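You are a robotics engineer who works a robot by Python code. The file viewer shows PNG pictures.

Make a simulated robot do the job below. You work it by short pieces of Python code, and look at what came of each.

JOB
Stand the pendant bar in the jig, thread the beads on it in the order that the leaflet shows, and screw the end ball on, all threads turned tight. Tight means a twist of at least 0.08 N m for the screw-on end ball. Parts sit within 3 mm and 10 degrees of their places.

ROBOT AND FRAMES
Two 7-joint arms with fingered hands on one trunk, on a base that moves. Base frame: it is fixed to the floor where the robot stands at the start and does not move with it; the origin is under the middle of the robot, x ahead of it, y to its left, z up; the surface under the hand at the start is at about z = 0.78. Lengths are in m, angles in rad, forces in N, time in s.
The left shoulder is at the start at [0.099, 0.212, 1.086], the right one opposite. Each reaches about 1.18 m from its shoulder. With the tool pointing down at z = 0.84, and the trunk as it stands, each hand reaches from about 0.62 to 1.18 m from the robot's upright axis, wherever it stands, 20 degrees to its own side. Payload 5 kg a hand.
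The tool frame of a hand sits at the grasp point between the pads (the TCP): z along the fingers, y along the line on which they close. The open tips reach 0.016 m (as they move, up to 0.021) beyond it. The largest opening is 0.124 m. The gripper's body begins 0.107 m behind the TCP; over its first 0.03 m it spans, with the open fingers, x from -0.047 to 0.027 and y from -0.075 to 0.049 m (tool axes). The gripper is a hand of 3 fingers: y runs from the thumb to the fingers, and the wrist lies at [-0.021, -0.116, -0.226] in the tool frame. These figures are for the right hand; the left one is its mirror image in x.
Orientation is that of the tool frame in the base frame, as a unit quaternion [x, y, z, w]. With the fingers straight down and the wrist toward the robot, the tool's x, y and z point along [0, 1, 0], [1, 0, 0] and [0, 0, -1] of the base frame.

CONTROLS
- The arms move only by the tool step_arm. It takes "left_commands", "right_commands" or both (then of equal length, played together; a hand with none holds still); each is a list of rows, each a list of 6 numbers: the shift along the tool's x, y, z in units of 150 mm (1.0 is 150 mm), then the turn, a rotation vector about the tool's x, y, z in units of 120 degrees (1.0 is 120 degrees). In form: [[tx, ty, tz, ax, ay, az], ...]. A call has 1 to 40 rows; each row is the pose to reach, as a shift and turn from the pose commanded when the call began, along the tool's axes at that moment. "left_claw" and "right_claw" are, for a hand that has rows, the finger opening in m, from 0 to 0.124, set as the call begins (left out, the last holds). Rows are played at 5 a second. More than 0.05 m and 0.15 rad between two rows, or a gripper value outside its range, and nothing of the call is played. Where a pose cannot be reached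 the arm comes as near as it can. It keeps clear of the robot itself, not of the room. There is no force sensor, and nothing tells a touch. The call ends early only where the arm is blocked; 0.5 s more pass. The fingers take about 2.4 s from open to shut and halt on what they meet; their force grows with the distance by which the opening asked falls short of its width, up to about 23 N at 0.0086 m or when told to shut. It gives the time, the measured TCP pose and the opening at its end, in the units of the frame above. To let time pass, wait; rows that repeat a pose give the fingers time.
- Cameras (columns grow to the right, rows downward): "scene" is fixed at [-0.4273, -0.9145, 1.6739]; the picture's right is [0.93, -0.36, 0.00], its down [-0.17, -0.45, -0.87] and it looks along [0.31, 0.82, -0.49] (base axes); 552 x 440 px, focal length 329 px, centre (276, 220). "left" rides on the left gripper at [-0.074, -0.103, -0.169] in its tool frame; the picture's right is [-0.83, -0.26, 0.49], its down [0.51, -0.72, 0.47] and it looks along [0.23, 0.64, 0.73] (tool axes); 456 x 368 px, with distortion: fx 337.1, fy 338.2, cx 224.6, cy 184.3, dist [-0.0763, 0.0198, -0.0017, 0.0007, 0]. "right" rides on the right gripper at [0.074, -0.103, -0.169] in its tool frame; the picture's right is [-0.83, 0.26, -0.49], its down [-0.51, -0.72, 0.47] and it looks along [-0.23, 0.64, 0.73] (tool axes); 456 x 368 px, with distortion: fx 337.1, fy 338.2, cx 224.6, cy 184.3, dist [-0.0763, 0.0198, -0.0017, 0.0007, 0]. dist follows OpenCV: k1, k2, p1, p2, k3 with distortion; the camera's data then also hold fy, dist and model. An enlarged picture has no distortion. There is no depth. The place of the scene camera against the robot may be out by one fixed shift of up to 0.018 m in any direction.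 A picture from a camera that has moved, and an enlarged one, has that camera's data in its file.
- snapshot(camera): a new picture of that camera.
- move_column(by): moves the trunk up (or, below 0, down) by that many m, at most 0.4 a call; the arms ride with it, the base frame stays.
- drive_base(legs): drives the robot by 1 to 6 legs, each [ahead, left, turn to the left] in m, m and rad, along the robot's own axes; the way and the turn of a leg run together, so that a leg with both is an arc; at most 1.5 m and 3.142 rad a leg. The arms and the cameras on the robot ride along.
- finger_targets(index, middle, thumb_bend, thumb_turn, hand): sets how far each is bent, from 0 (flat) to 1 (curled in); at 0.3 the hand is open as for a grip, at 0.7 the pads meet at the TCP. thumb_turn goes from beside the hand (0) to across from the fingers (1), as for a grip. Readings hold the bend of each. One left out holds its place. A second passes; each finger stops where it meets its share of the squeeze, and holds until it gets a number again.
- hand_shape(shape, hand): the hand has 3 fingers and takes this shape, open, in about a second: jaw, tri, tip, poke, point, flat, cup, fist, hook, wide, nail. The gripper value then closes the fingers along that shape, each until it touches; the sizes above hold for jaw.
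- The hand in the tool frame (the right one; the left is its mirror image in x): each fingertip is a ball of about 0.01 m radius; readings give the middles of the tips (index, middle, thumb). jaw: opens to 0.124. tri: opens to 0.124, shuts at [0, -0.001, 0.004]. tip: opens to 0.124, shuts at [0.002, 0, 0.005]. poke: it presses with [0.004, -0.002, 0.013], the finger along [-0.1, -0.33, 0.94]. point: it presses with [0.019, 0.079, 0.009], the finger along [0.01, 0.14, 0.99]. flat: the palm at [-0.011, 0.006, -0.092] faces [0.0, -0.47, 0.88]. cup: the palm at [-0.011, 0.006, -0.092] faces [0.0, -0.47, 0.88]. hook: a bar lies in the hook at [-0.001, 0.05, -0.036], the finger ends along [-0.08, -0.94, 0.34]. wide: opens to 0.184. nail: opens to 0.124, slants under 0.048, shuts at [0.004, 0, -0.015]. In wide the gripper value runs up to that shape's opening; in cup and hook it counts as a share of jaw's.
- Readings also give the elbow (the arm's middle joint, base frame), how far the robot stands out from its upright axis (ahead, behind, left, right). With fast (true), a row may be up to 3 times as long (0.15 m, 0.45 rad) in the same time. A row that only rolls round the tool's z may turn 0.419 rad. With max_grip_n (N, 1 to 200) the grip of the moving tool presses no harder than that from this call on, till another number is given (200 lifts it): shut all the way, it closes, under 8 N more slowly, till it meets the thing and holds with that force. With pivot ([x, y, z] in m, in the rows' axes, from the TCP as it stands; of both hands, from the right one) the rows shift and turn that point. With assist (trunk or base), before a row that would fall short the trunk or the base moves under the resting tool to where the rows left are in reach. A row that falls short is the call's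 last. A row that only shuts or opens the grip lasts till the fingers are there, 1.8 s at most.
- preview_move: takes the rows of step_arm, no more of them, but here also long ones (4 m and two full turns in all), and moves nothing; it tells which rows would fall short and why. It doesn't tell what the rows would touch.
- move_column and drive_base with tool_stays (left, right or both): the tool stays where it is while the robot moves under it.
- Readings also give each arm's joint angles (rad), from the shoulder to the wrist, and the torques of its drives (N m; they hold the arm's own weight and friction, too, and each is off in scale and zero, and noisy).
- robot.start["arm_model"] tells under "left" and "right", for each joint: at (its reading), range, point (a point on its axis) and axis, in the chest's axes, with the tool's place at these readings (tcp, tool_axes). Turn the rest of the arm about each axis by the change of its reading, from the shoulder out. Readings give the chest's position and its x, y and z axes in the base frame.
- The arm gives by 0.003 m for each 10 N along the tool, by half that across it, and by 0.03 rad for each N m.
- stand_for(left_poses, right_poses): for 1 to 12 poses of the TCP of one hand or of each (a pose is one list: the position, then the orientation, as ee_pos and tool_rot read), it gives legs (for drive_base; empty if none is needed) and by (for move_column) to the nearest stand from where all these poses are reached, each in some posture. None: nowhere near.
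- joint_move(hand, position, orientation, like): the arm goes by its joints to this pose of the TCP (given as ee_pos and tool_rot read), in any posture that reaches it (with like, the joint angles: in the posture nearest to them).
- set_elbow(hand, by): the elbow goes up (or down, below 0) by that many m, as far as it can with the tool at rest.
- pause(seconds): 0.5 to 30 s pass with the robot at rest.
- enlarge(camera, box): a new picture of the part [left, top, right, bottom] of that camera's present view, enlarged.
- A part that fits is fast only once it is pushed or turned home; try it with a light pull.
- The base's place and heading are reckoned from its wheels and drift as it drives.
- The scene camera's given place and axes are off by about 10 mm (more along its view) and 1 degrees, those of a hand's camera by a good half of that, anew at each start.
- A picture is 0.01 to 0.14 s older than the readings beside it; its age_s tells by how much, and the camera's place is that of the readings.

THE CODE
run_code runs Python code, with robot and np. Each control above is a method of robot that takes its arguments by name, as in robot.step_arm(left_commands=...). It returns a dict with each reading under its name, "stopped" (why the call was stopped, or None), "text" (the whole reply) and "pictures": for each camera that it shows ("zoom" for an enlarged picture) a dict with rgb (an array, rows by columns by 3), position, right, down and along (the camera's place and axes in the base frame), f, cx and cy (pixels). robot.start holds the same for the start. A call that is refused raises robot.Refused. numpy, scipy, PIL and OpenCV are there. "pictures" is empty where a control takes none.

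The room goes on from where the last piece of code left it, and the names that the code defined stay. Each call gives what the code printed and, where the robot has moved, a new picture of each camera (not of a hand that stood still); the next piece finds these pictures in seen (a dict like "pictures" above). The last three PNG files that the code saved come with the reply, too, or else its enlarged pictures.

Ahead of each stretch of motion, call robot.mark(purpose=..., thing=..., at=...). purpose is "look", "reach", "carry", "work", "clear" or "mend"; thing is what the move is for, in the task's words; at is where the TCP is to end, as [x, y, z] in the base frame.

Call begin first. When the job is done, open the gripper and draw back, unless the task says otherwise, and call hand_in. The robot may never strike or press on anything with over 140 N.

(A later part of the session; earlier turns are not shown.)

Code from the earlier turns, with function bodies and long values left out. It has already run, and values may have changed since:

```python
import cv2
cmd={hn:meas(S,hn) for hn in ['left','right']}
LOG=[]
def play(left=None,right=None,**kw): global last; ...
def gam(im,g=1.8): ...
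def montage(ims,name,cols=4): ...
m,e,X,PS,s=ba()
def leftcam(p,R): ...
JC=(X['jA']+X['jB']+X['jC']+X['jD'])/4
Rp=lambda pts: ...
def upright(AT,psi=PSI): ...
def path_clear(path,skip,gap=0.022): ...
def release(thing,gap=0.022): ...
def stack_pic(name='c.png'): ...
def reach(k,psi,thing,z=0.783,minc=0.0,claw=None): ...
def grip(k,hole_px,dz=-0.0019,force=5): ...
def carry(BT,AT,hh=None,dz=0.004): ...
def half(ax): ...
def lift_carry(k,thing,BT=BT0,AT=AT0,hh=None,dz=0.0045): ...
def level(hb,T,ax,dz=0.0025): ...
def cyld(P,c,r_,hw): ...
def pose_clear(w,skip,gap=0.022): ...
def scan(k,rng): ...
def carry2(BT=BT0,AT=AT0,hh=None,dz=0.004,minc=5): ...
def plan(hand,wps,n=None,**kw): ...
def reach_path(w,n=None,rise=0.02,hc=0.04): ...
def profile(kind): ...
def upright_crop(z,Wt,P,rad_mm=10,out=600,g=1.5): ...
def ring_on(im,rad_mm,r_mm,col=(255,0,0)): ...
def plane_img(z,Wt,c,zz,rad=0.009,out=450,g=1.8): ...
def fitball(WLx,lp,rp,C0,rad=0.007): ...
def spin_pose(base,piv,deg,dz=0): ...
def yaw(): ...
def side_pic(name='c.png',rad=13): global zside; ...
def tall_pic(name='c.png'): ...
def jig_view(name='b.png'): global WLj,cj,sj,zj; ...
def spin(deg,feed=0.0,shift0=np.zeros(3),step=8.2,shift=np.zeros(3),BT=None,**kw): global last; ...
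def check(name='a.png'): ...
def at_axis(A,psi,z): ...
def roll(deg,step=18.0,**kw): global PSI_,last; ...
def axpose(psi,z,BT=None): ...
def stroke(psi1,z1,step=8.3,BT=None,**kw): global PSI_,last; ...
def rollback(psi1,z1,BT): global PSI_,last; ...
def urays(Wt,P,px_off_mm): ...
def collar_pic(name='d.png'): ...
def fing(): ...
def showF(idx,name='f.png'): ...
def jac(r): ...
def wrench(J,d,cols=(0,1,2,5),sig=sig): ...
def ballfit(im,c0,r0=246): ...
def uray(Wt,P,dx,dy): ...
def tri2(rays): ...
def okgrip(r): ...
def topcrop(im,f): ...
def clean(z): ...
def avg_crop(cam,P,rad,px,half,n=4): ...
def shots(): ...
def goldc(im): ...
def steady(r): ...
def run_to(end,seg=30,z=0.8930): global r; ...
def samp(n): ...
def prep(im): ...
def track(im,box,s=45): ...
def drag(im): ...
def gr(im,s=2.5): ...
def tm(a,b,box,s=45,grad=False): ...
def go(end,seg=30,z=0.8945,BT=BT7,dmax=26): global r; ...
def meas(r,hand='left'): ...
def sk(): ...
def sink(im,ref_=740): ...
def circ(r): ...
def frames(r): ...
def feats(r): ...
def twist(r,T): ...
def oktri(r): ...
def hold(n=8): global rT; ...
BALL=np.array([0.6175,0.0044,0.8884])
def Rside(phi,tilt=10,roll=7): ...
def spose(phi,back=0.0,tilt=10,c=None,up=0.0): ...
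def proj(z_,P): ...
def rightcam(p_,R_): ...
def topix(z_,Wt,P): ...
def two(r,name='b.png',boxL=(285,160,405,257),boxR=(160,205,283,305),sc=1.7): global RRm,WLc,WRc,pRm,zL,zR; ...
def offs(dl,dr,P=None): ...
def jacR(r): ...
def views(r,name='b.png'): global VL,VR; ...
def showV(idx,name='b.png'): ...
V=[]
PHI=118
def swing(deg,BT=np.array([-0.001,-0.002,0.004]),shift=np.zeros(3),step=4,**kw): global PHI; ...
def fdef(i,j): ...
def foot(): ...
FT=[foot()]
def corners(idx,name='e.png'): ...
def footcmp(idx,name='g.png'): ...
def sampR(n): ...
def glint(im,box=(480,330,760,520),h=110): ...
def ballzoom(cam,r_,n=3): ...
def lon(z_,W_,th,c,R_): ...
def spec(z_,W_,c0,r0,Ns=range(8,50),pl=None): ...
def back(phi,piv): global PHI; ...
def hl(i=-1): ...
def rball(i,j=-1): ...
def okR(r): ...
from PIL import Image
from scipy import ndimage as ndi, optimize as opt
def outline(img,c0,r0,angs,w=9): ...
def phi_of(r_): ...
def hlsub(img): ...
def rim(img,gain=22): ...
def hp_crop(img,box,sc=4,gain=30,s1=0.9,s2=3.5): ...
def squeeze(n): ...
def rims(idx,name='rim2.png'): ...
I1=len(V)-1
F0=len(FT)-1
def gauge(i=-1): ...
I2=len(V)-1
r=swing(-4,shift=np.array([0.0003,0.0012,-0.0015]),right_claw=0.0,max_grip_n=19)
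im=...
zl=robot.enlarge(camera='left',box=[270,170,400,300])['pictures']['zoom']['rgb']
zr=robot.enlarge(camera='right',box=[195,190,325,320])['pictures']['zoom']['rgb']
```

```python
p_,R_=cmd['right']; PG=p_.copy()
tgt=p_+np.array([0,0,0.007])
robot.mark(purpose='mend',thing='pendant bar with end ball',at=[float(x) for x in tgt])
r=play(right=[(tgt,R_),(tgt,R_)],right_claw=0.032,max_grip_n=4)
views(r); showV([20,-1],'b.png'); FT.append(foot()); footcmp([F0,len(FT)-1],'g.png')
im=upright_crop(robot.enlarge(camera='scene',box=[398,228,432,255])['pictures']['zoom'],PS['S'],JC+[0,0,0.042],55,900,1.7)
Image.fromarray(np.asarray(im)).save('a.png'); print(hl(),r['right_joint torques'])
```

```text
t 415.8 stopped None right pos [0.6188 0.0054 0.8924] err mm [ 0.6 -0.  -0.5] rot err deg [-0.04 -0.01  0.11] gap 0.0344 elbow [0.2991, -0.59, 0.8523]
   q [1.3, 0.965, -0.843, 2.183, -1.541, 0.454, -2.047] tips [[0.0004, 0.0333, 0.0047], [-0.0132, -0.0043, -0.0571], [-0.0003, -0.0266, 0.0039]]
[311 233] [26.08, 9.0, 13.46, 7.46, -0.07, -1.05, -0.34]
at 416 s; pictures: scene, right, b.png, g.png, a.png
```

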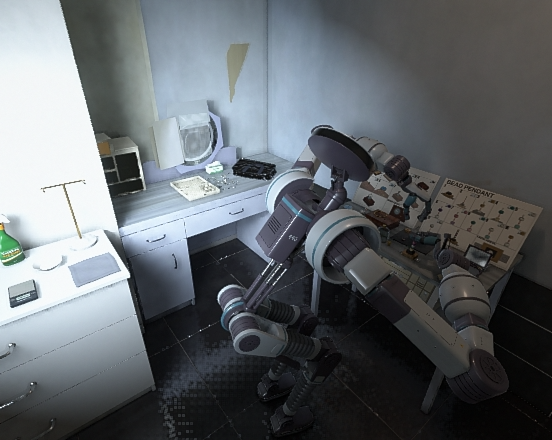

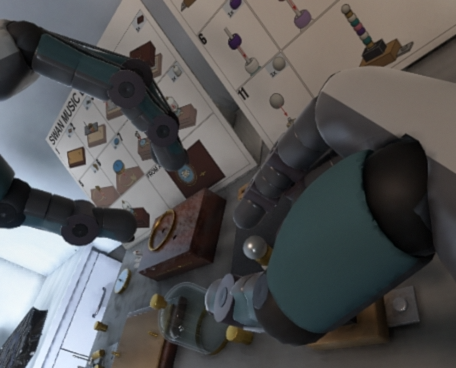

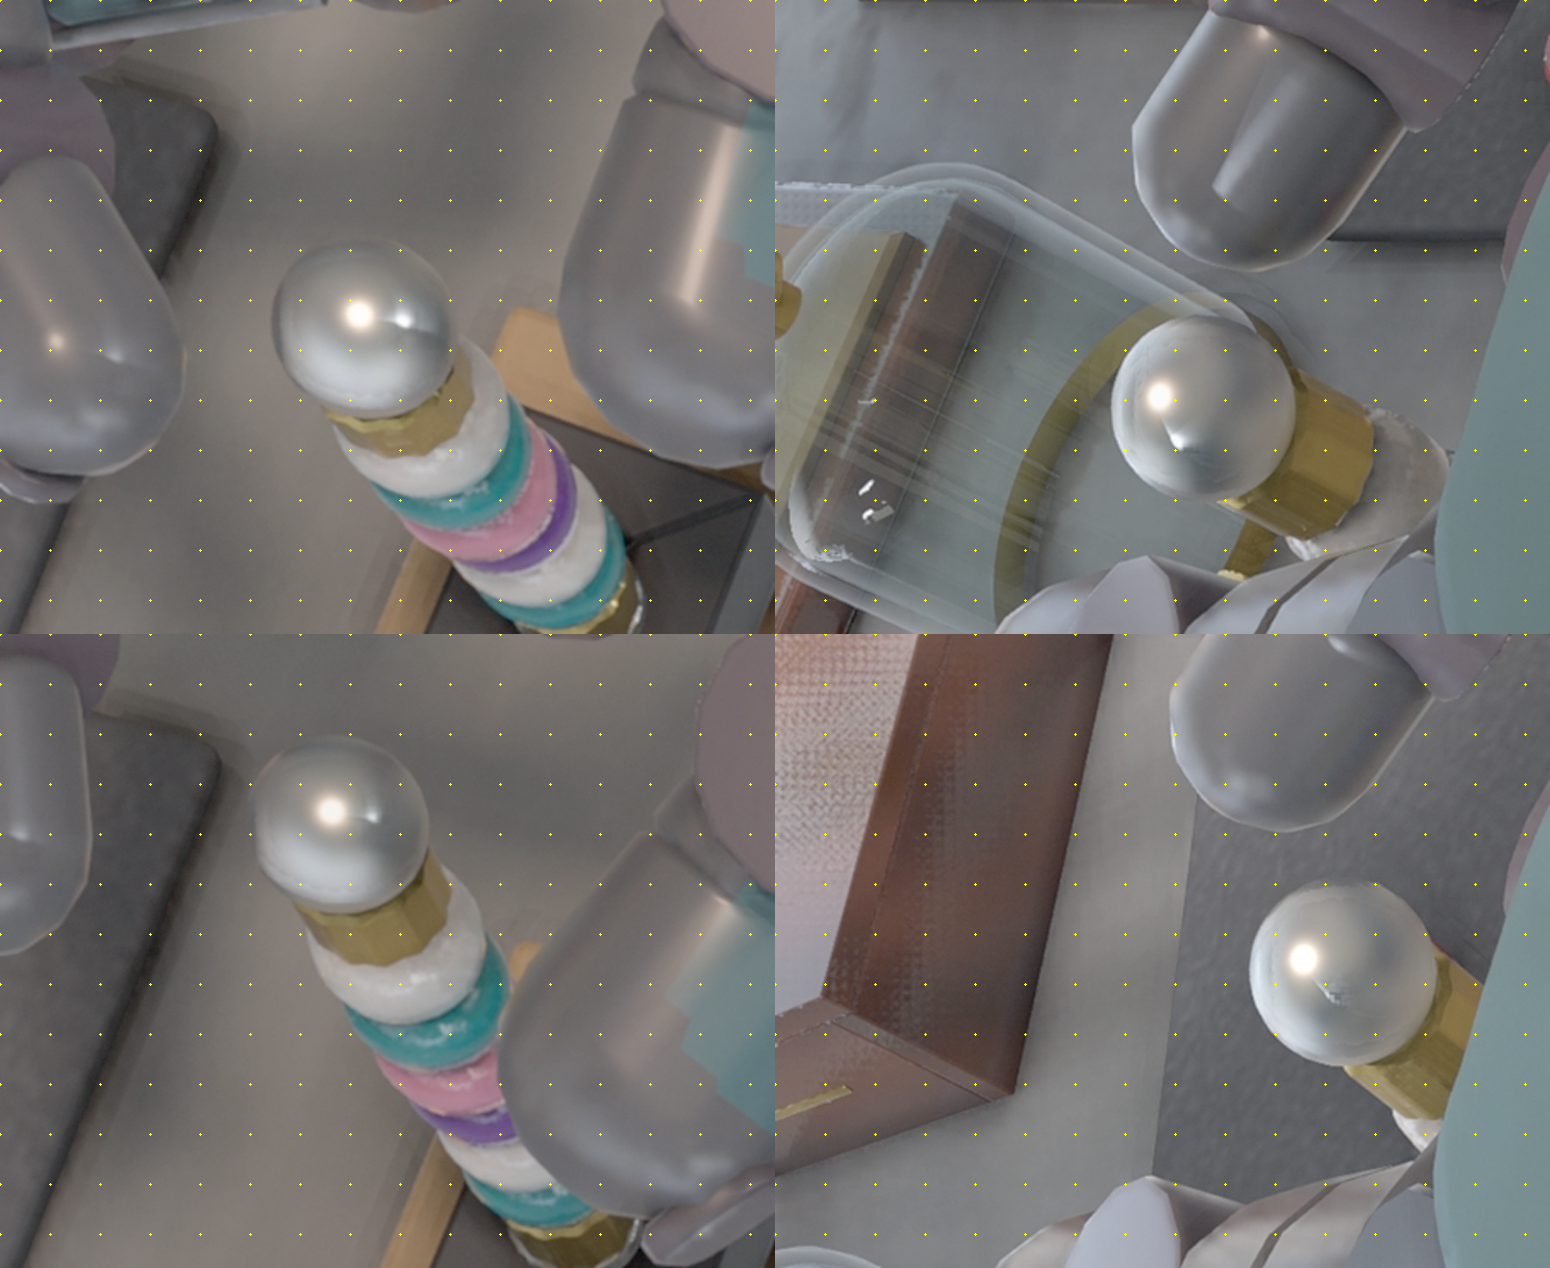

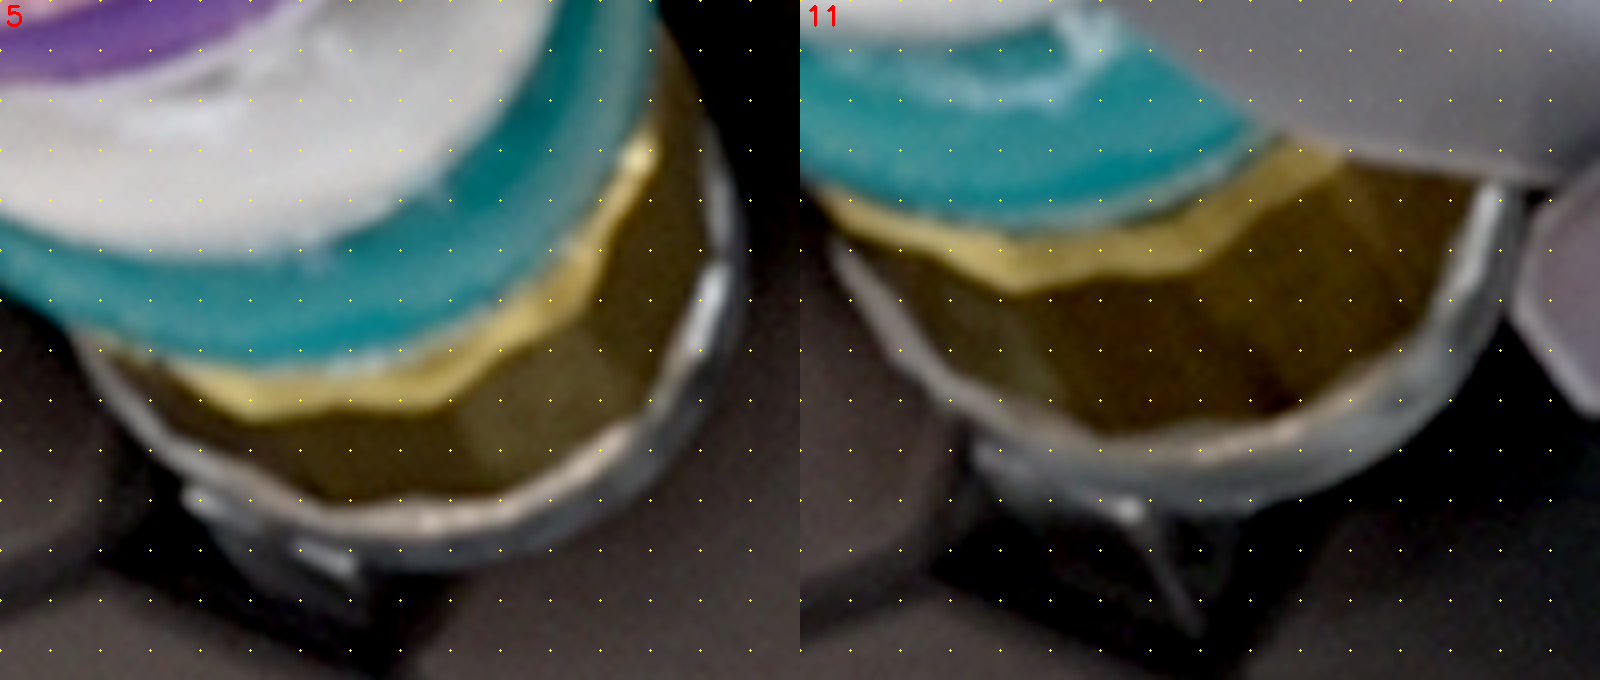

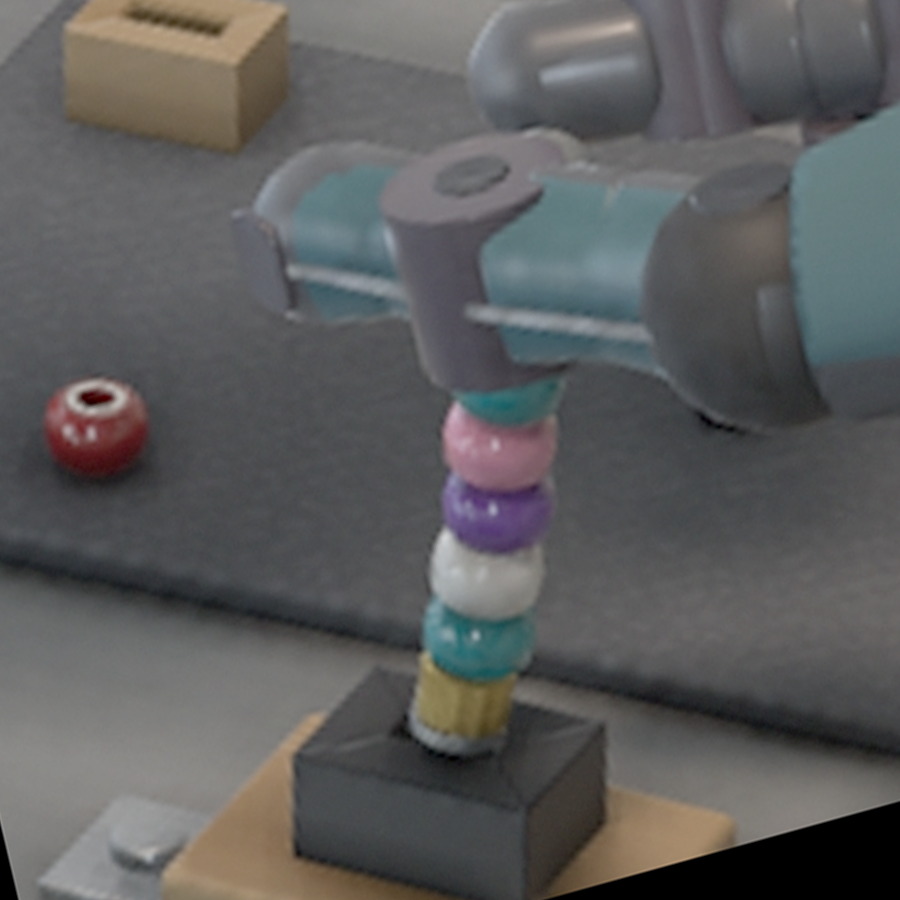

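```python
def circ(img,c0,r0,angs,w=10):
    c_=np.array(c0,float); rr_=r0
    for it in range(3):
        o_=outline(img,c_,rr_,angs,w); a_=np.radians(angs); P_=c_+np.c_[np.cos(a_),np.sin(a_)]*o_[:,:1]
        f_=opt.least_squares(lambda q:np.linalg.norm(P_-q[:2],axis=1)-q[2],[*c_,rr_],loss='soft_l1',f_scale=0.7).x
        c_,rr_=f_[:2],f_[2]; w=6
    return np.round(np.r_[c_,rr_],1)
AR=np.arange(70,330,4)
cR20=circ(V[20][1],(427,409),92,AR); cR4=circ(V[4][1],(428,410),92,AR); cRn=circ(V[-1][1],(568,338),93,AR)
print(cR20,cR4,cRn)
def hlsub(img):
    g_=ndi.gaussian_filter(img.astype(np.float32).mean(2),3)[100:500,240:500]
    j,k=np.unravel_index(np.argmax(g_),g_.shape); j+=100; k+=240
    g_=ndi.gaussian_filter(img.astype(np.float32).mean(2),2)
    w_=g_[j-14:j+15,k-14:k+15]; w_=np.clip(w_-(w_.max()-25),0,None); yy,xx=np.mgrid[-14:15,-14:15]
    return np.array([k+(w_*xx).sum()/w_.sum(),j+(w_*yy).sum()/w_.sum()])
print(hlsub(V[20][0]),hlsub(V[-1][0]))
zL_=robot.enlarge(camera='left',box=[290,215,370,280])['pictures']['zoom']; zR_=robot.enlarge(camera='right',box=[183,205,281,284])['pictures']['zoom']
print({k:v for k,v in zL_.items() if k!='rgb'}); print({k:v for k,v in zR_.items() if k!='rgb'})
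print(r['left_ee_pos'],r['left_tool_rot'])
```

```text
[428.3 408.   93.1] [429.1 409.7  92.9] [567.9 337.7  93.7]
[359.0956 314.3351] [331.3903 176.9941]
{'position': array([0.521 , 0.0323, 1.1209]), 'right': array([-0.5783, -0.6496, -0.4934]), 'down': array([-0.4528,  0.7588, -0.4683]), 'along': array([ 0.6786, -0.0474, -0.7329]), 'f': 1857.6, 'cx': -361.6, 'cy': -167.2, 'age_s': 0.021}
{'position': array([ 0.5707, -0.166 ,  1.0058]), 'right': array([ 0.3279, -0.5647, -0.7573]), 'down': array([-0.8558,  0.1619, -0.4913]), 'along': array([ 0.4   ,  0.8092, -0.4303]), 'f': 1554.7, 'cx': 193.5, 'cy': -93.1, 'age_s': 0.046}
[0.6437, 0.0567, 0.9504] [0.839, 0.545, 0.0, -0.002]
at 416 s; pictures: 1158_zoom.png, 1159_zoom.png
```

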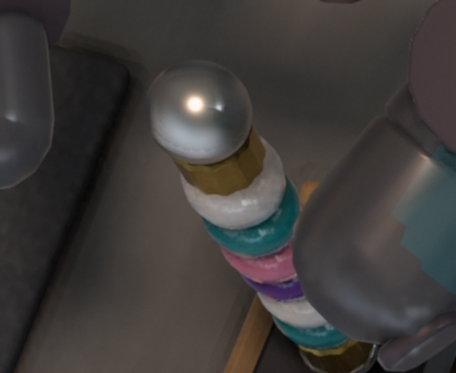

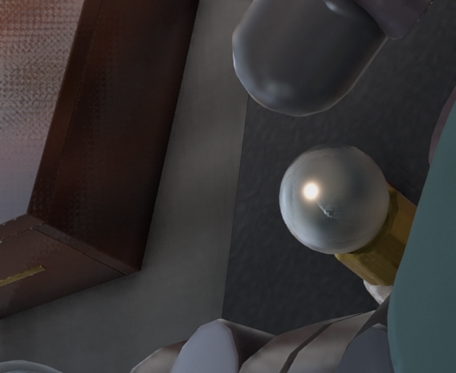

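```python
def pL(P,W_): return topix(zL_,W_,P)[0]*1.7
def pR(P,W_): return topix(zR_,W_,P)[0]*1.7
r20=[x for x in LOG if x['clock']==403.8][0]
WL20=leftcam(*meas(r20,'left')); WR20=rightcam(*meas(r20,'right'))
def tri(cl,cr,WL,WR,x0=BALL):
    f_=opt.least_squares(lambda P:np.r_[pL(P,WL)-cl,pR(P,WR)-cr],x0,x_scale=1e-3); return f_.x,np.round(f_.fun,1)
HOFF=np.array([5.0,14.0])
B20,res=tri(hlsub(V[20][0])+HOFF,cR20[:2],WL20,WR20); print('ref',B20,res)
p20,R20=meas(r20,'right'); bt20=R20.T@(B20-p20); print('ball in tool (ref)',bt20*1000)
r4=[x for x in LOG if x['clock']==375.0][0]
B4,res=tri(hlsub(V[4][0])+HOFF,cR4[:2],leftcam(*meas(r4,'left')),rightcam(*meas(r4,'right'))); p4,R4=meas(r4,'right'); print('V4',B4,res,R4.T@(B4-p4)*1000)
def locate(r,c0):
    cr=circ(V[-1][1],c0,93,AR); B_,res=tri(hlsub(V[-1][0])+HOFF,cr[:2],leftcam(*meas(r,'left')),rightcam(*meas(r,'right')))
    p_,R_=meas(r,'right'); bt=R_.T@(B_-p_); print('ball',np.round(B_,4),res,'in tool',np.round(bt*1000,1),'circle',cr); return B_,bt
Bn,btn=locate(r,(568,338))
print('lean mm',(Bn-B20)*1000,'hand shift',meas(r,'right')[1]@(btn-bt20)*1000)
```

```text
ref [0.6178 0.0054 0.8837] [-10.9  -4.   -0.7  11.7]
ball in tool (ref) [-2.3178  1.2308  3.3427]
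V4 [0.6174 0.0056 0.885 ] [-11.5  -6.2  -0.3  13.2] [-2.5456  1.1108  3.4765]
ball [ 0.6259 -0.0023  0.8867] [-6.7 -5.6  0.3  8.5] in tool [-6.6  5.6 -8.3] circle [567.9 337.7  93.7]
lean mm [ 8.1531 -7.743   3.035 ] hand shift [  7.0213 -10.7181  -2.6626]
at 416 s; pictures: none, as the robot has not moved
```

```python
p_,R_=cmd['right']; tgt=p_+meas(r,'right')[1]@(btn-bt20)
robot.mark(purpose='mend',thing='pendant bar with end ball',at=[float(x) for x in tgt])
r=play(right=plan('right',[(tgt,R_)],n=3),right_claw=0.028,max_grip_n=4)
views(r); Bn,btn=locate(r,(428,408)); print('off in tool mm',np.round((btn-bt20)*1000,1)); showV([20,-1],'b.png')
```

```text
t 416.8 stopped None right pos [ 0.6259 -0.0062  0.8908] err mm [ 0.6 -0.9  0.6] rot err deg [ 0.03 -0.06  0.05] gap 0.0275 elbow [0.2969, -0.5925, 0.858]
   q [1.299, 0.979, -0.84, 2.162, -1.47, 0.454, -2.115] tips [[0.003, 0.0241, 0.0052], [-0.0129, -0.004, -0.0563], [-0.0004, -0.0255, 0.0038]]
ball [0.6246 0.0034 0.8815] [-48.7 -37.3   2.5  62.1] in tool [-7.2  2.3 11.1] circle [429.  405.8  92.8]
off in tool mm [-4.9  1.1  7.7]
at 417 s; pictures: scene, right, b.png
```

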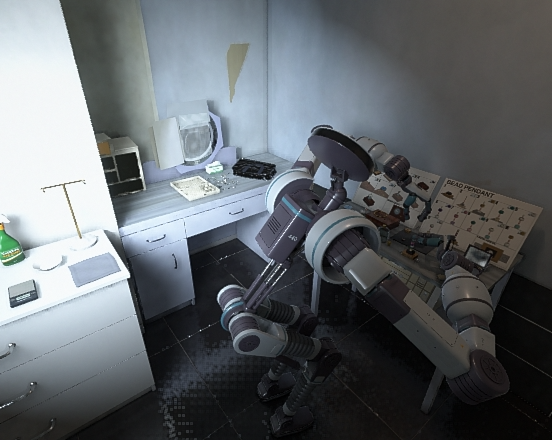

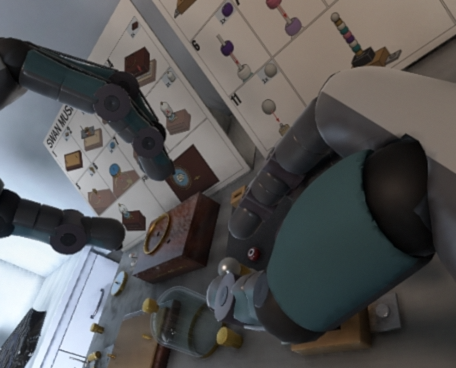

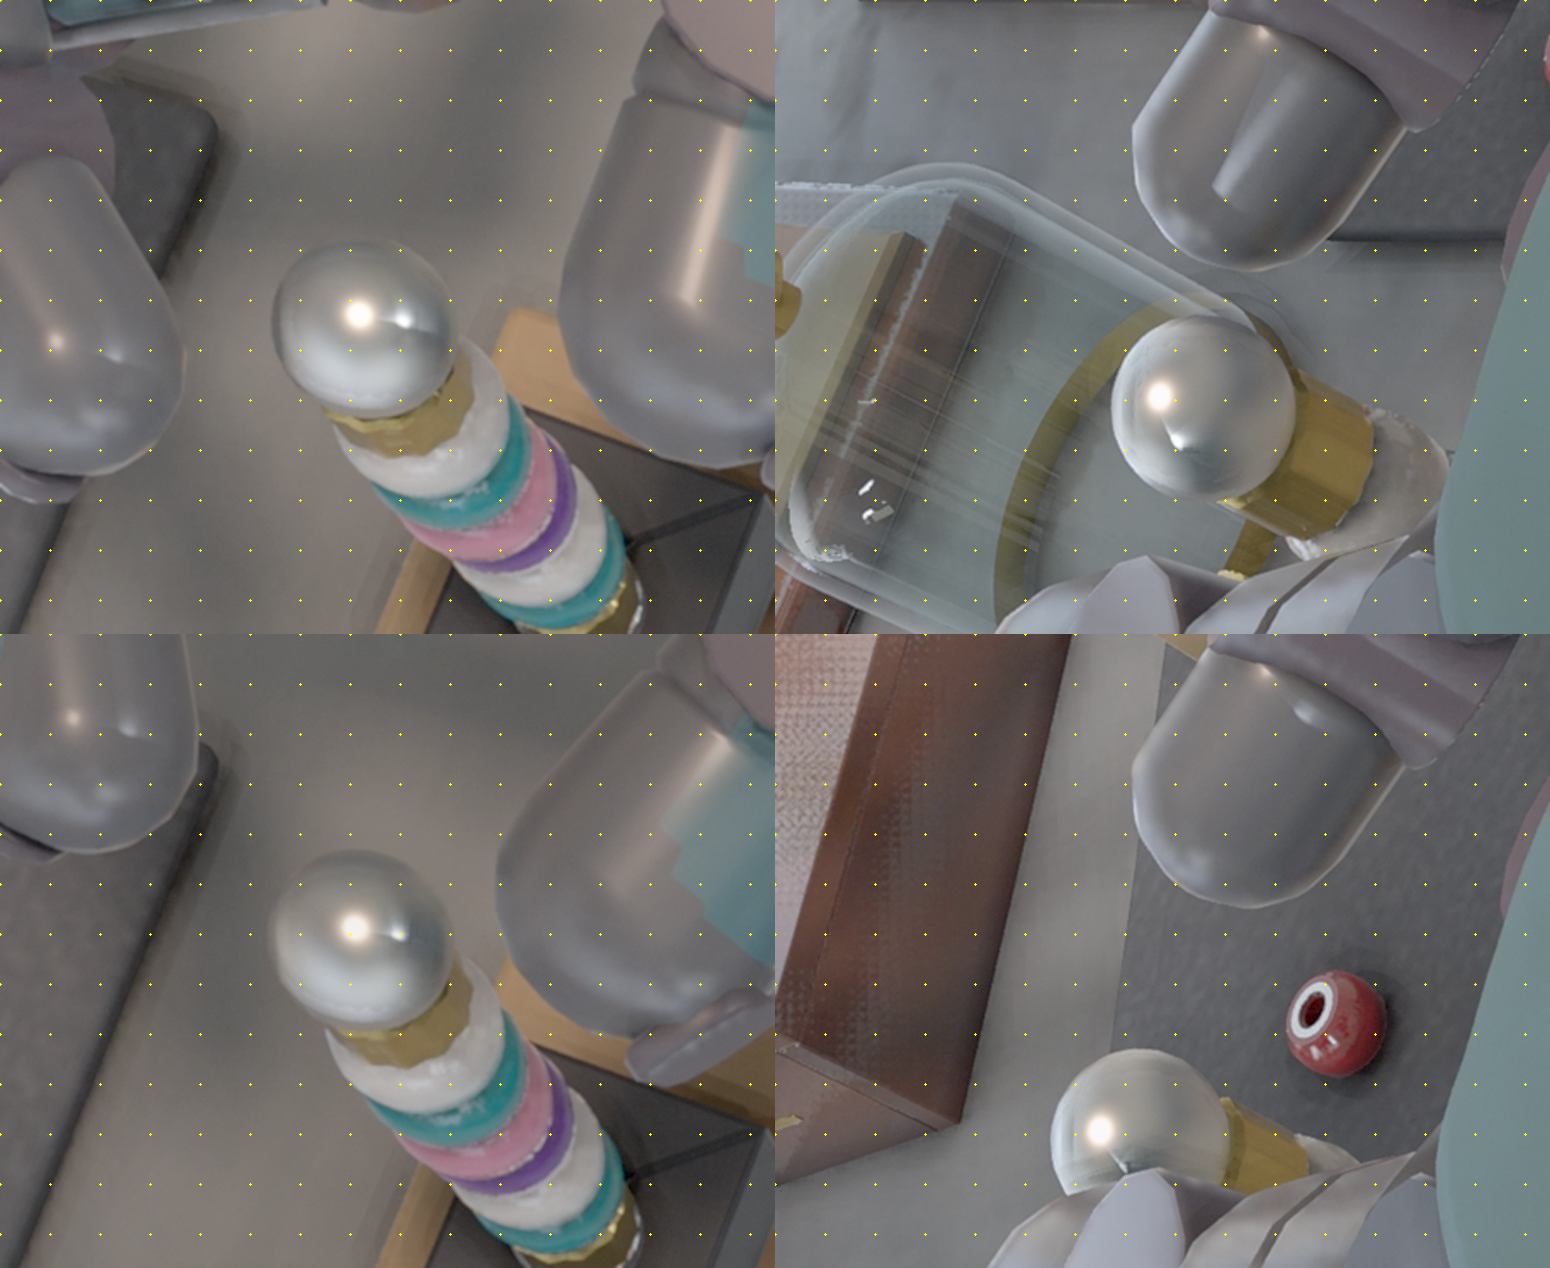

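```python
print(hlsub(V[-1][0]))
r=robot.pause(seconds=1.0); views(r); print(hlsub(V[-1][0]),hlsub(V[20][0]))
FT.append(foot()); footcmp([F0,len(FT)-1],'g.png'); showV([20,-1],'b.png')
im=upright_crop(robot.enlarge(camera='scene',box=[398,228,432,255])['pictures']['zoom'],PS['S'],JC+[0,0,0.042],55,900,1.7)
Image.fromarray(np.asarray(im)).save('a.png')
print('background shift',tm(V[20][0],V[-1][0],(640,470,770,620),30,True))
```

```text
[354.9821 293.7729]
[355.0786 307.412 ] [359.0956 314.3351]
background shift [-1.0924 -0.5655  0.7883]
at 418 s; pictures: scene, g.png, b.png, a.png
```

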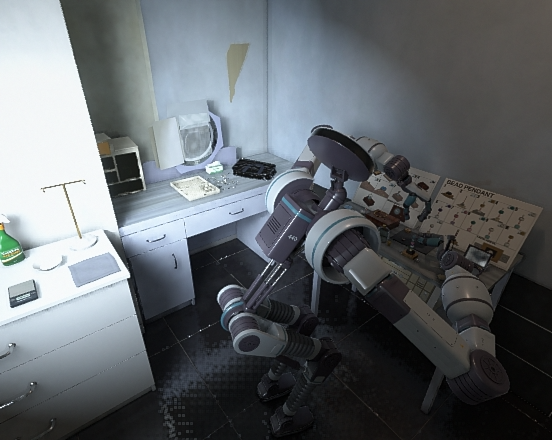

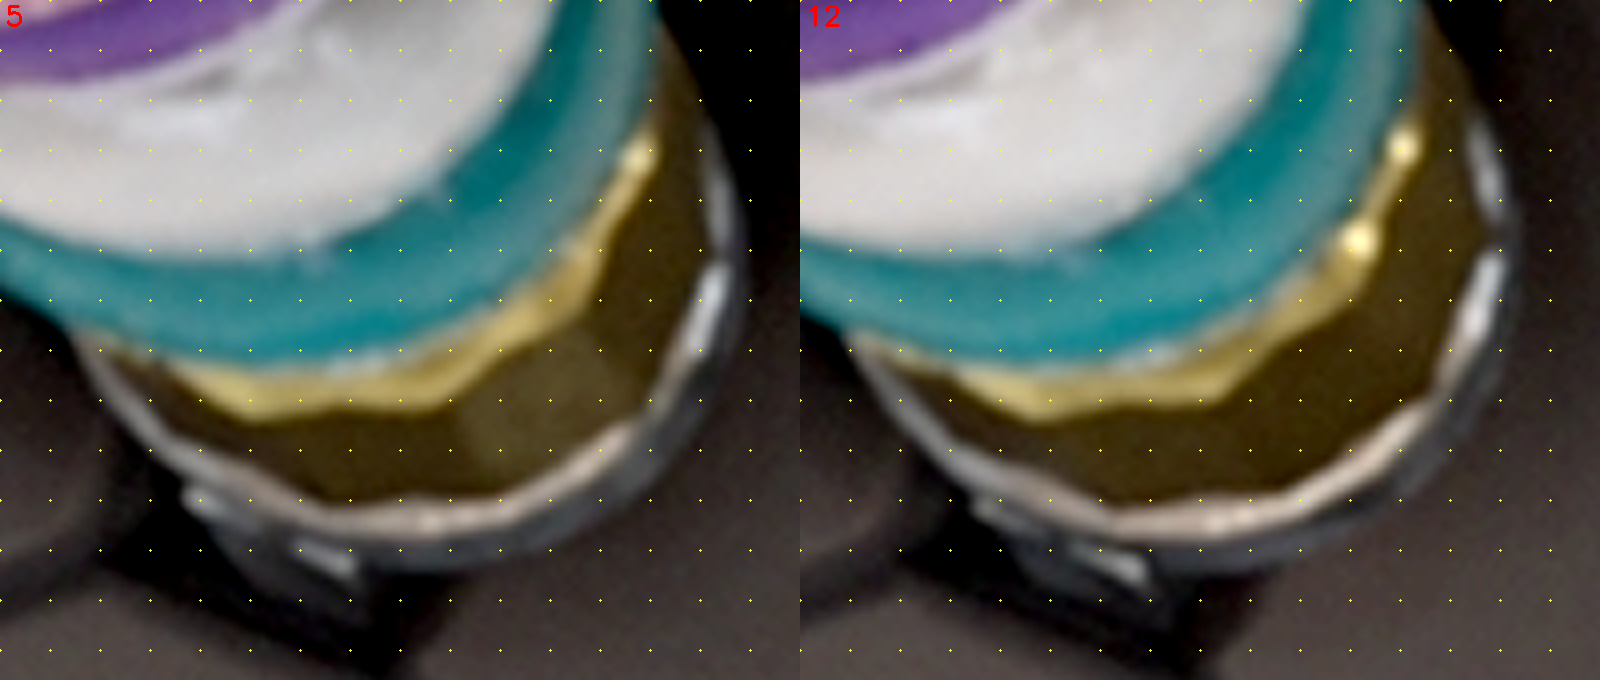

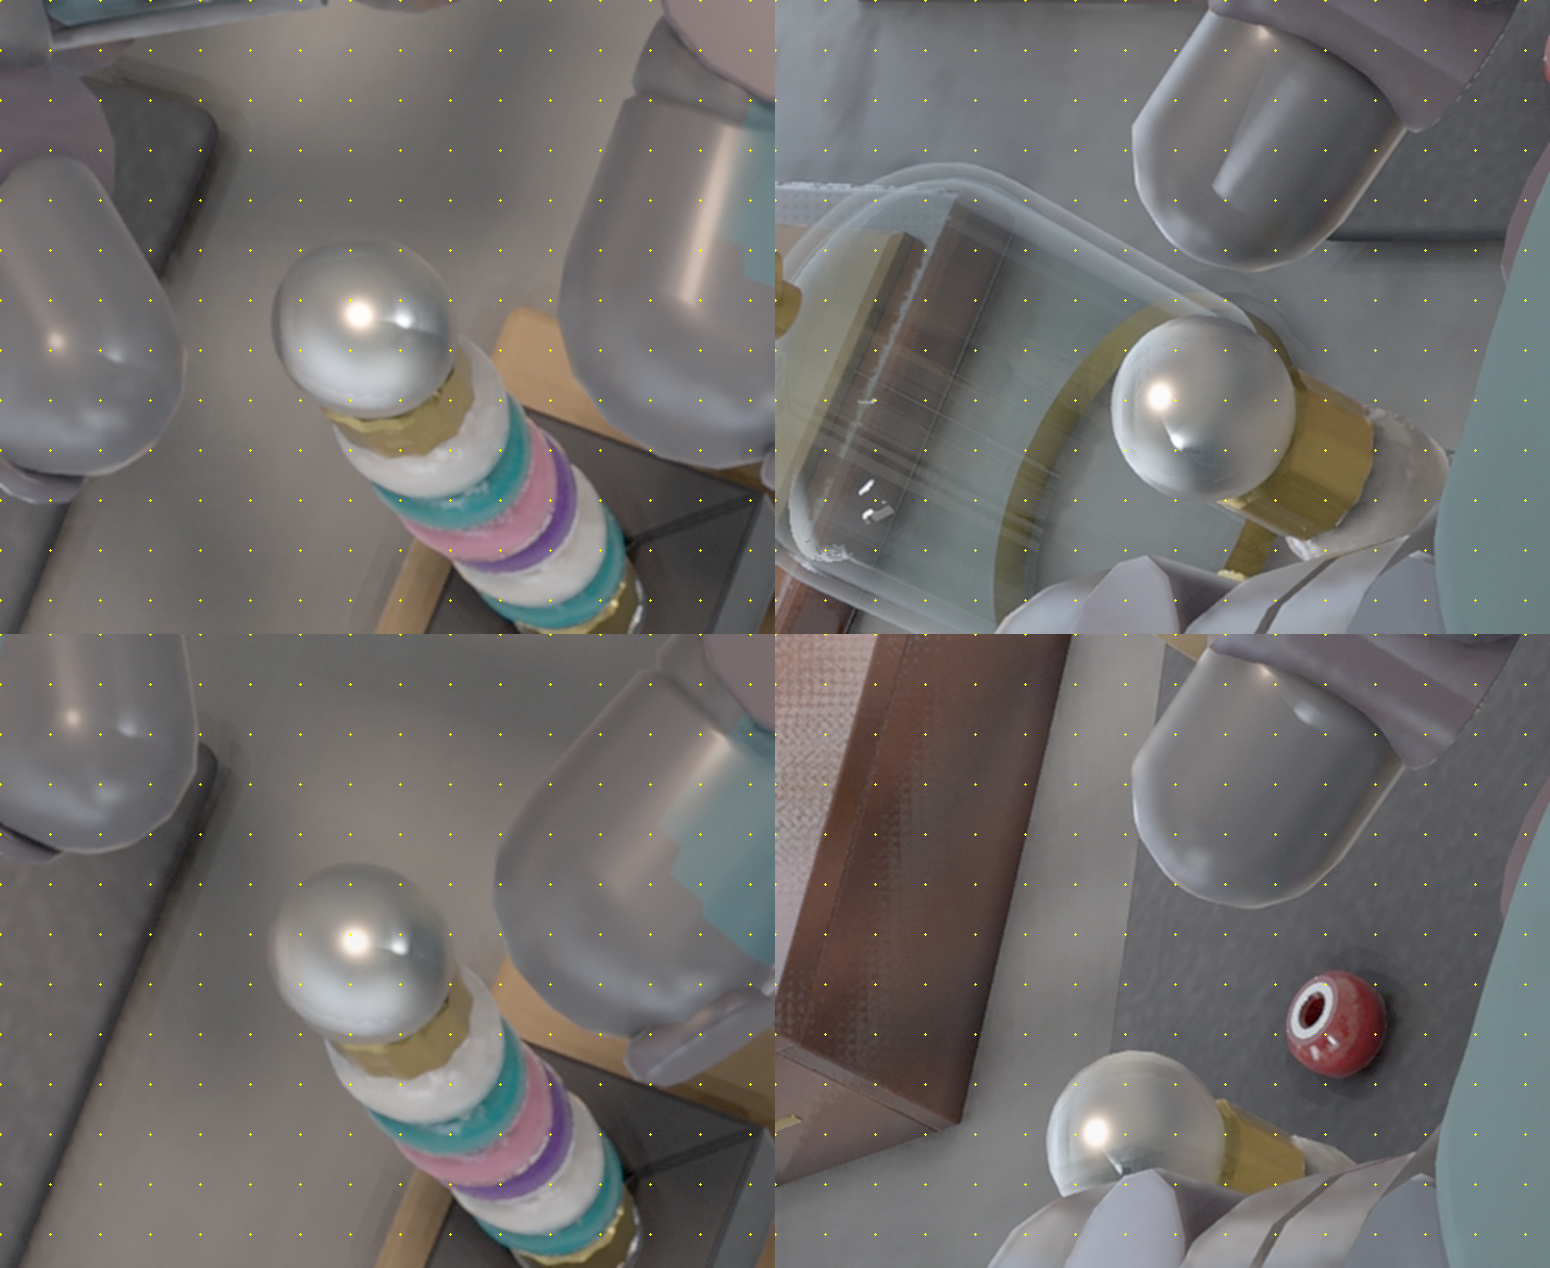

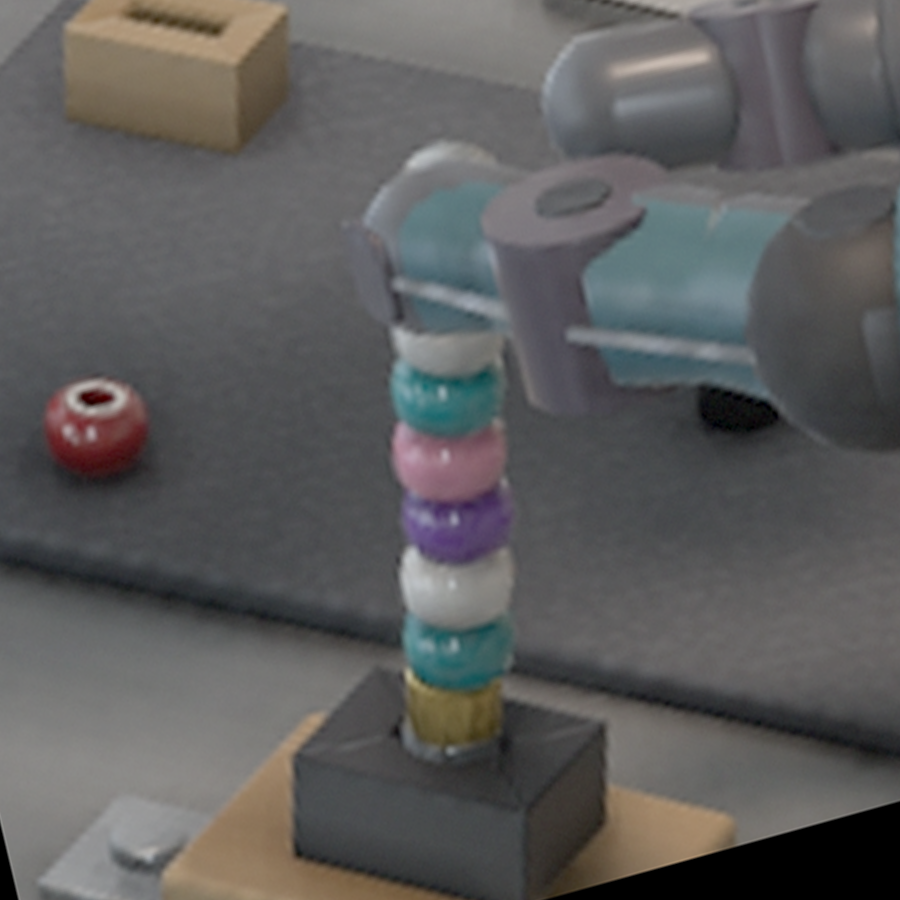

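```python
for r_ in LOG:
    if 374<r_['clock']<384: print(r_['clock'],round(phi_of(r_),1),r_['right_ee_pos'],r_['right_joint torques'])
AR_full=AR.copy(); AR=np.arange(160,345,3)
Bn,btn=locate(r,(360,507)); AR=AR_full
print('lean mm',(Bn-B20)*1000); sh=meas(r,'right')[1]@(btn-bt20); print('shift',sh*1000)
p_,R_=cmd['right']; tgt=p_+sh
assert np.linalg.norm(sh)<0.016
robot.mark(purpose='reach',thing='screw-on end ball',at=[float(x) for x in tgt])
r=play(right=plan('right',[(tgt,R_)],n=4))
views(r); Bn,btn=locate(r,(428,408)); print('off in tool mm',np.round((btn-bt20)*1000,1)); showV([20,-1],'b.png')
```

```text
374.5 117.9 [0.6173, 0.0026, 0.8856] [29.01, 8.3, 13.06, 8.39, 0.35, -0.77, -0.32]
375.0 117.9 [0.6181, 0.0026, 0.8882] [28.78, 8.75, 13.1, 8.34, 0.36, -0.64, -0.3]
376.5 117.9 [0.6181, 0.0026, 0.8884] [28.32, 8.71, 12.81, 7.86, 0.24, -0.58, -0.36]
377.2 117.9 [0.6181, 0.0026, 0.8885] [27.89, 8.52, 12.32, 7.58, 0.18, -0.36, -0.44]
377.8 117.9 [0.6181, 0.0026, 0.8887] [27.48, 8.39, 12.04, 7.6, 0.08, -0.29, -0.51]
379.1 108.0 [0.6179, 0.0031, 0.8884] [26.53, 8.78, 13.26, 7.52, 0.06, -0.87, -0.35]
380.3 98.1 [0.6175, 0.002, 0.8888] [22.55, 8.87, 11.57, 7.68, -0.54, -0.8, -0.47]
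381.4 86.2 [0.616, 0.0026, 0.8881] [20.07, 9.76, 9.01, 8.48, -0.87, -0.65, -0.48]
382.7 72.2 [0.616, 0.0019, 0.8885] [18.03, 7.87, 6.24, 9.73, -1.09, -0.3, -0.38]
ball [0.6184 0.0047 0.8855] [-13.2  -9.9   0.6  17. ] in tool [-3.6 -3.7 13.3] circle [360.2 505.7  88.6]
lean mm [ 0.5883 -0.7058  1.776 ]
shift [-7.5498  7.9158 -2.4252]
t 419.0 stopped None right pos [0.6191 0.0004 0.8877] err mm [ 1.4 -2.2 -0.1] rot err deg [ 0.03 -0.06  0.05] gap 0.0279 elbow [0.2985, -0.5929, 0.8549]
   q [1.297, 0.976, -0.852, 2.18, -1.518, 0.442, -2.073] tips [[0.003, 0.0241, 0.0052], [-0.0129, -0.004, -0.0563], [-0.0004, -0.0255, 0.0038]]
ball [0.6188 0.0045 0.8844] [-12.7 -10.4   0.2  16.6] in tool [-2.4  1.1  4.6] circle [419.6 409.4  92.5]
off in tool mm [-0.1 -0.1  1.2]
at 419 s; pictures: scene, right, b.png
```

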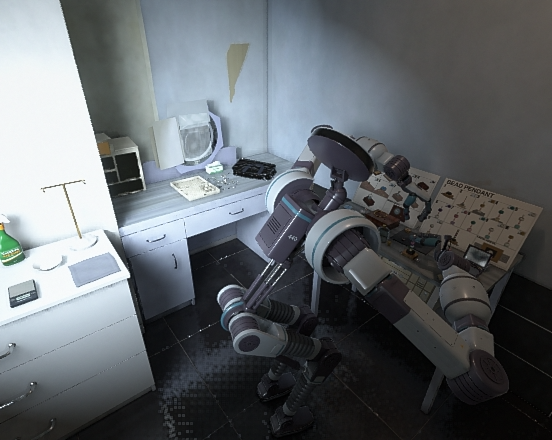

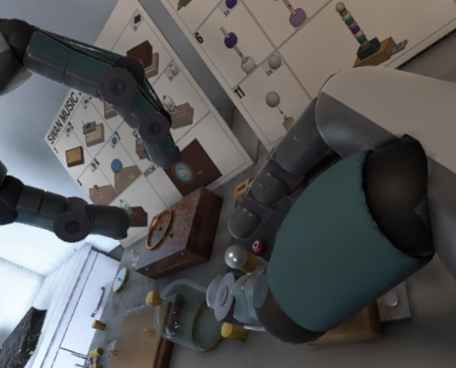

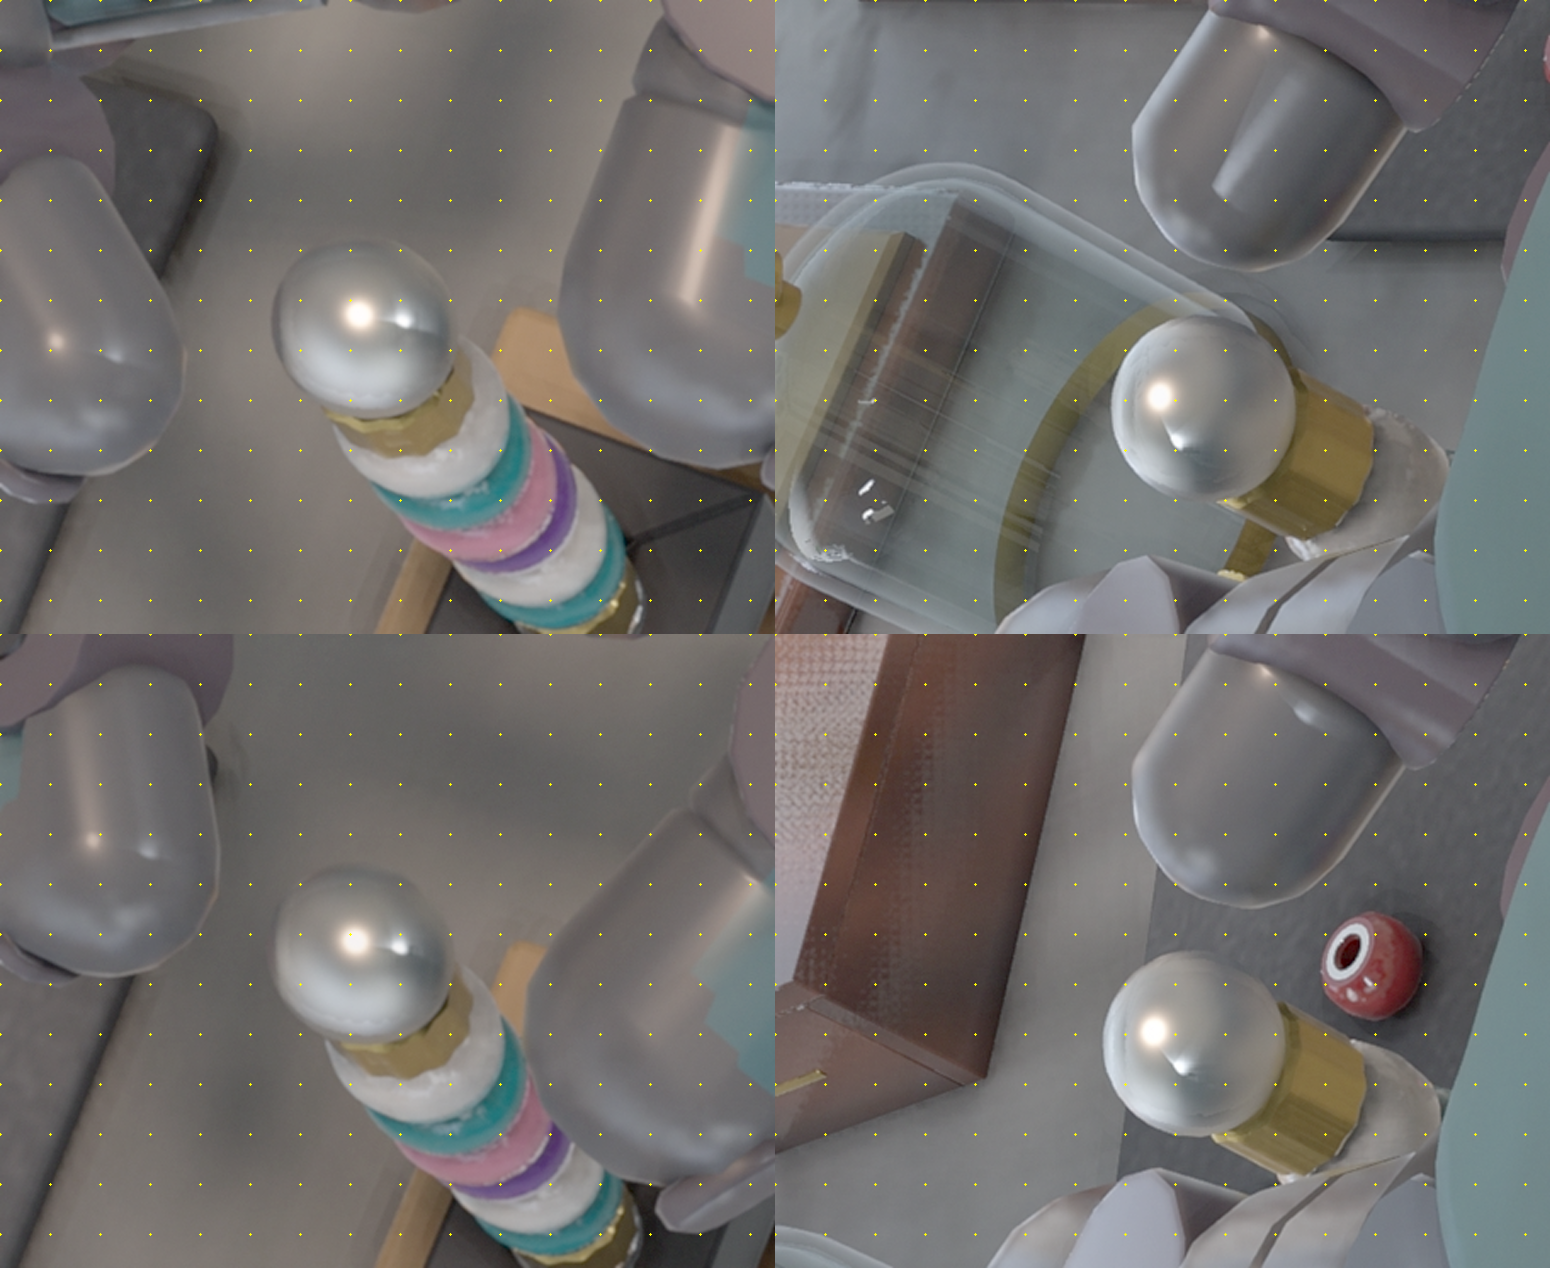

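```python
for r_ in LOG:
    if 399.5<r_['clock']<414: print(r_['clock'],round(phi_of(r_),1),r_['right_ee_pos'],r_['right_joint torques'])
p_,R_=cmd['right']; hz=np.array([np.cos(np.radians(PHI)),np.sin(np.radians(PHI)),0]); tgt=p_+0.0013*hz
robot.mark(purpose='reach',thing='screw-on end ball',at=[float(x) for x in tgt])
r=play(right=[(tgt,R_)])
views(r); Bn,btn=locate(r,(428,408)); print('off in tool mm',np.round((btn-bt20)*1000,1)); showV([4,-1],'b.png'); print(r['right_joint torques'])
```

```text
399.9 127.9 [0.6184, 0.0037, 0.8862] [31.16, 6.77, 12.83, 8.2, 0.8, -0.39, -0.39]
401.4 127.9 [0.6184, 0.0037, 0.8861] [31.06, 6.96, 12.72, 8.24, 0.43, -0.2, -0.46]
402.2 127.9 [0.6186, 0.0035, 0.8861] [30.72, 6.29, 12.58, 8.86, 0.67, -0.28, -0.4]
403.3 127.9 [0.6183, 0.0038, 0.886] [30.89, 6.4, 13.28, 8.47, 0.8, -0.46, -0.35]
403.8 127.9 [0.6188, 0.0026, 0.8867] [31.5, 6.96, 13.12, 8.61, 0.68, -0.41, -0.27]
405.3 127.9 [0.6189, 0.0025, 0.8865] [30.94, 6.86, 13.33, 8.32, 0.84, -0.49, -0.31]
406.2 127.9 [0.6188, 0.0025, 0.8867] [31.09, 6.83, 12.84, 8.29, 0.69, -0.37, -0.34]
407.9 127.9 [0.6188, 0.0025, 0.8867] [30.95, 7.06, 12.87, 8.24, 0.62, -0.31, -0.36]
408.6 128.0 [0.6188, 0.0025, 0.8867] [30.81, 7.03, 12.9, 8.45, 0.59, -0.38, -0.37]
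408.9 127.9 [0.6189, 0.0026, 0.8867] [30.23, 6.99, 12.98, 8.18, 0.62, -0.37, -0.44]
409.6 127.9 [0.6188, 0.0025, 0.8867] [30.77, 6.57, 12.7, 8.31, 0.61, -0.4, -0.38]
410.6 123.8 [0.619, 0.0028, 0.8869] [29.17, 8.1, 13.02, 8.43, 0.59, -0.36, -0.42]
411.5 119.2 [0.6179, 0.0024, 0.8884] [28.59, 7.9, 13.11, 8.54, 0.53, -0.72, -0.31]
412.4 114.9 [0.6187, 0.0027, 0.8896] [27.03, 8.69, 12.54, 7.89, 0.08, -0.67, -0.38]
413.5 110.0 [0.6182, 0.0027, 0.8892] [25.64, 9.21, 12.27, 7.16, -0.31, -0.51, -0.48]
t 419.6 stopped None right pos [0.6165 0.0021 0.8875] err mm [-0.8 -1.8 -0.3] rot err deg [ 0.03 -0.06  0.05] gap 0.0279 elbow [0.2968, -0.5897, 0.8569]
   q [1.299, 0.974, -0.855, 2.183, -1.527, 0.44, -2.065] tips [[0.003, 0.0241, 0.0052], [-0.0129, -0.004, -0.0563], [-0.0004, -0.0255, 0.0038]]
ball [0.6178 0.0046 0.8847] [-4.1 -3.4  0.   5.4] in tool [-2.1  2.2  2.5] circle [434.6 398.3  91.8]
off in tool mm [ 0.2  1.  -0.9]
[26.59, 8.94, 13.21, 7.59, -0.19, -1.15, -0.29]
at 420 s; pictures: scene, b.png
```

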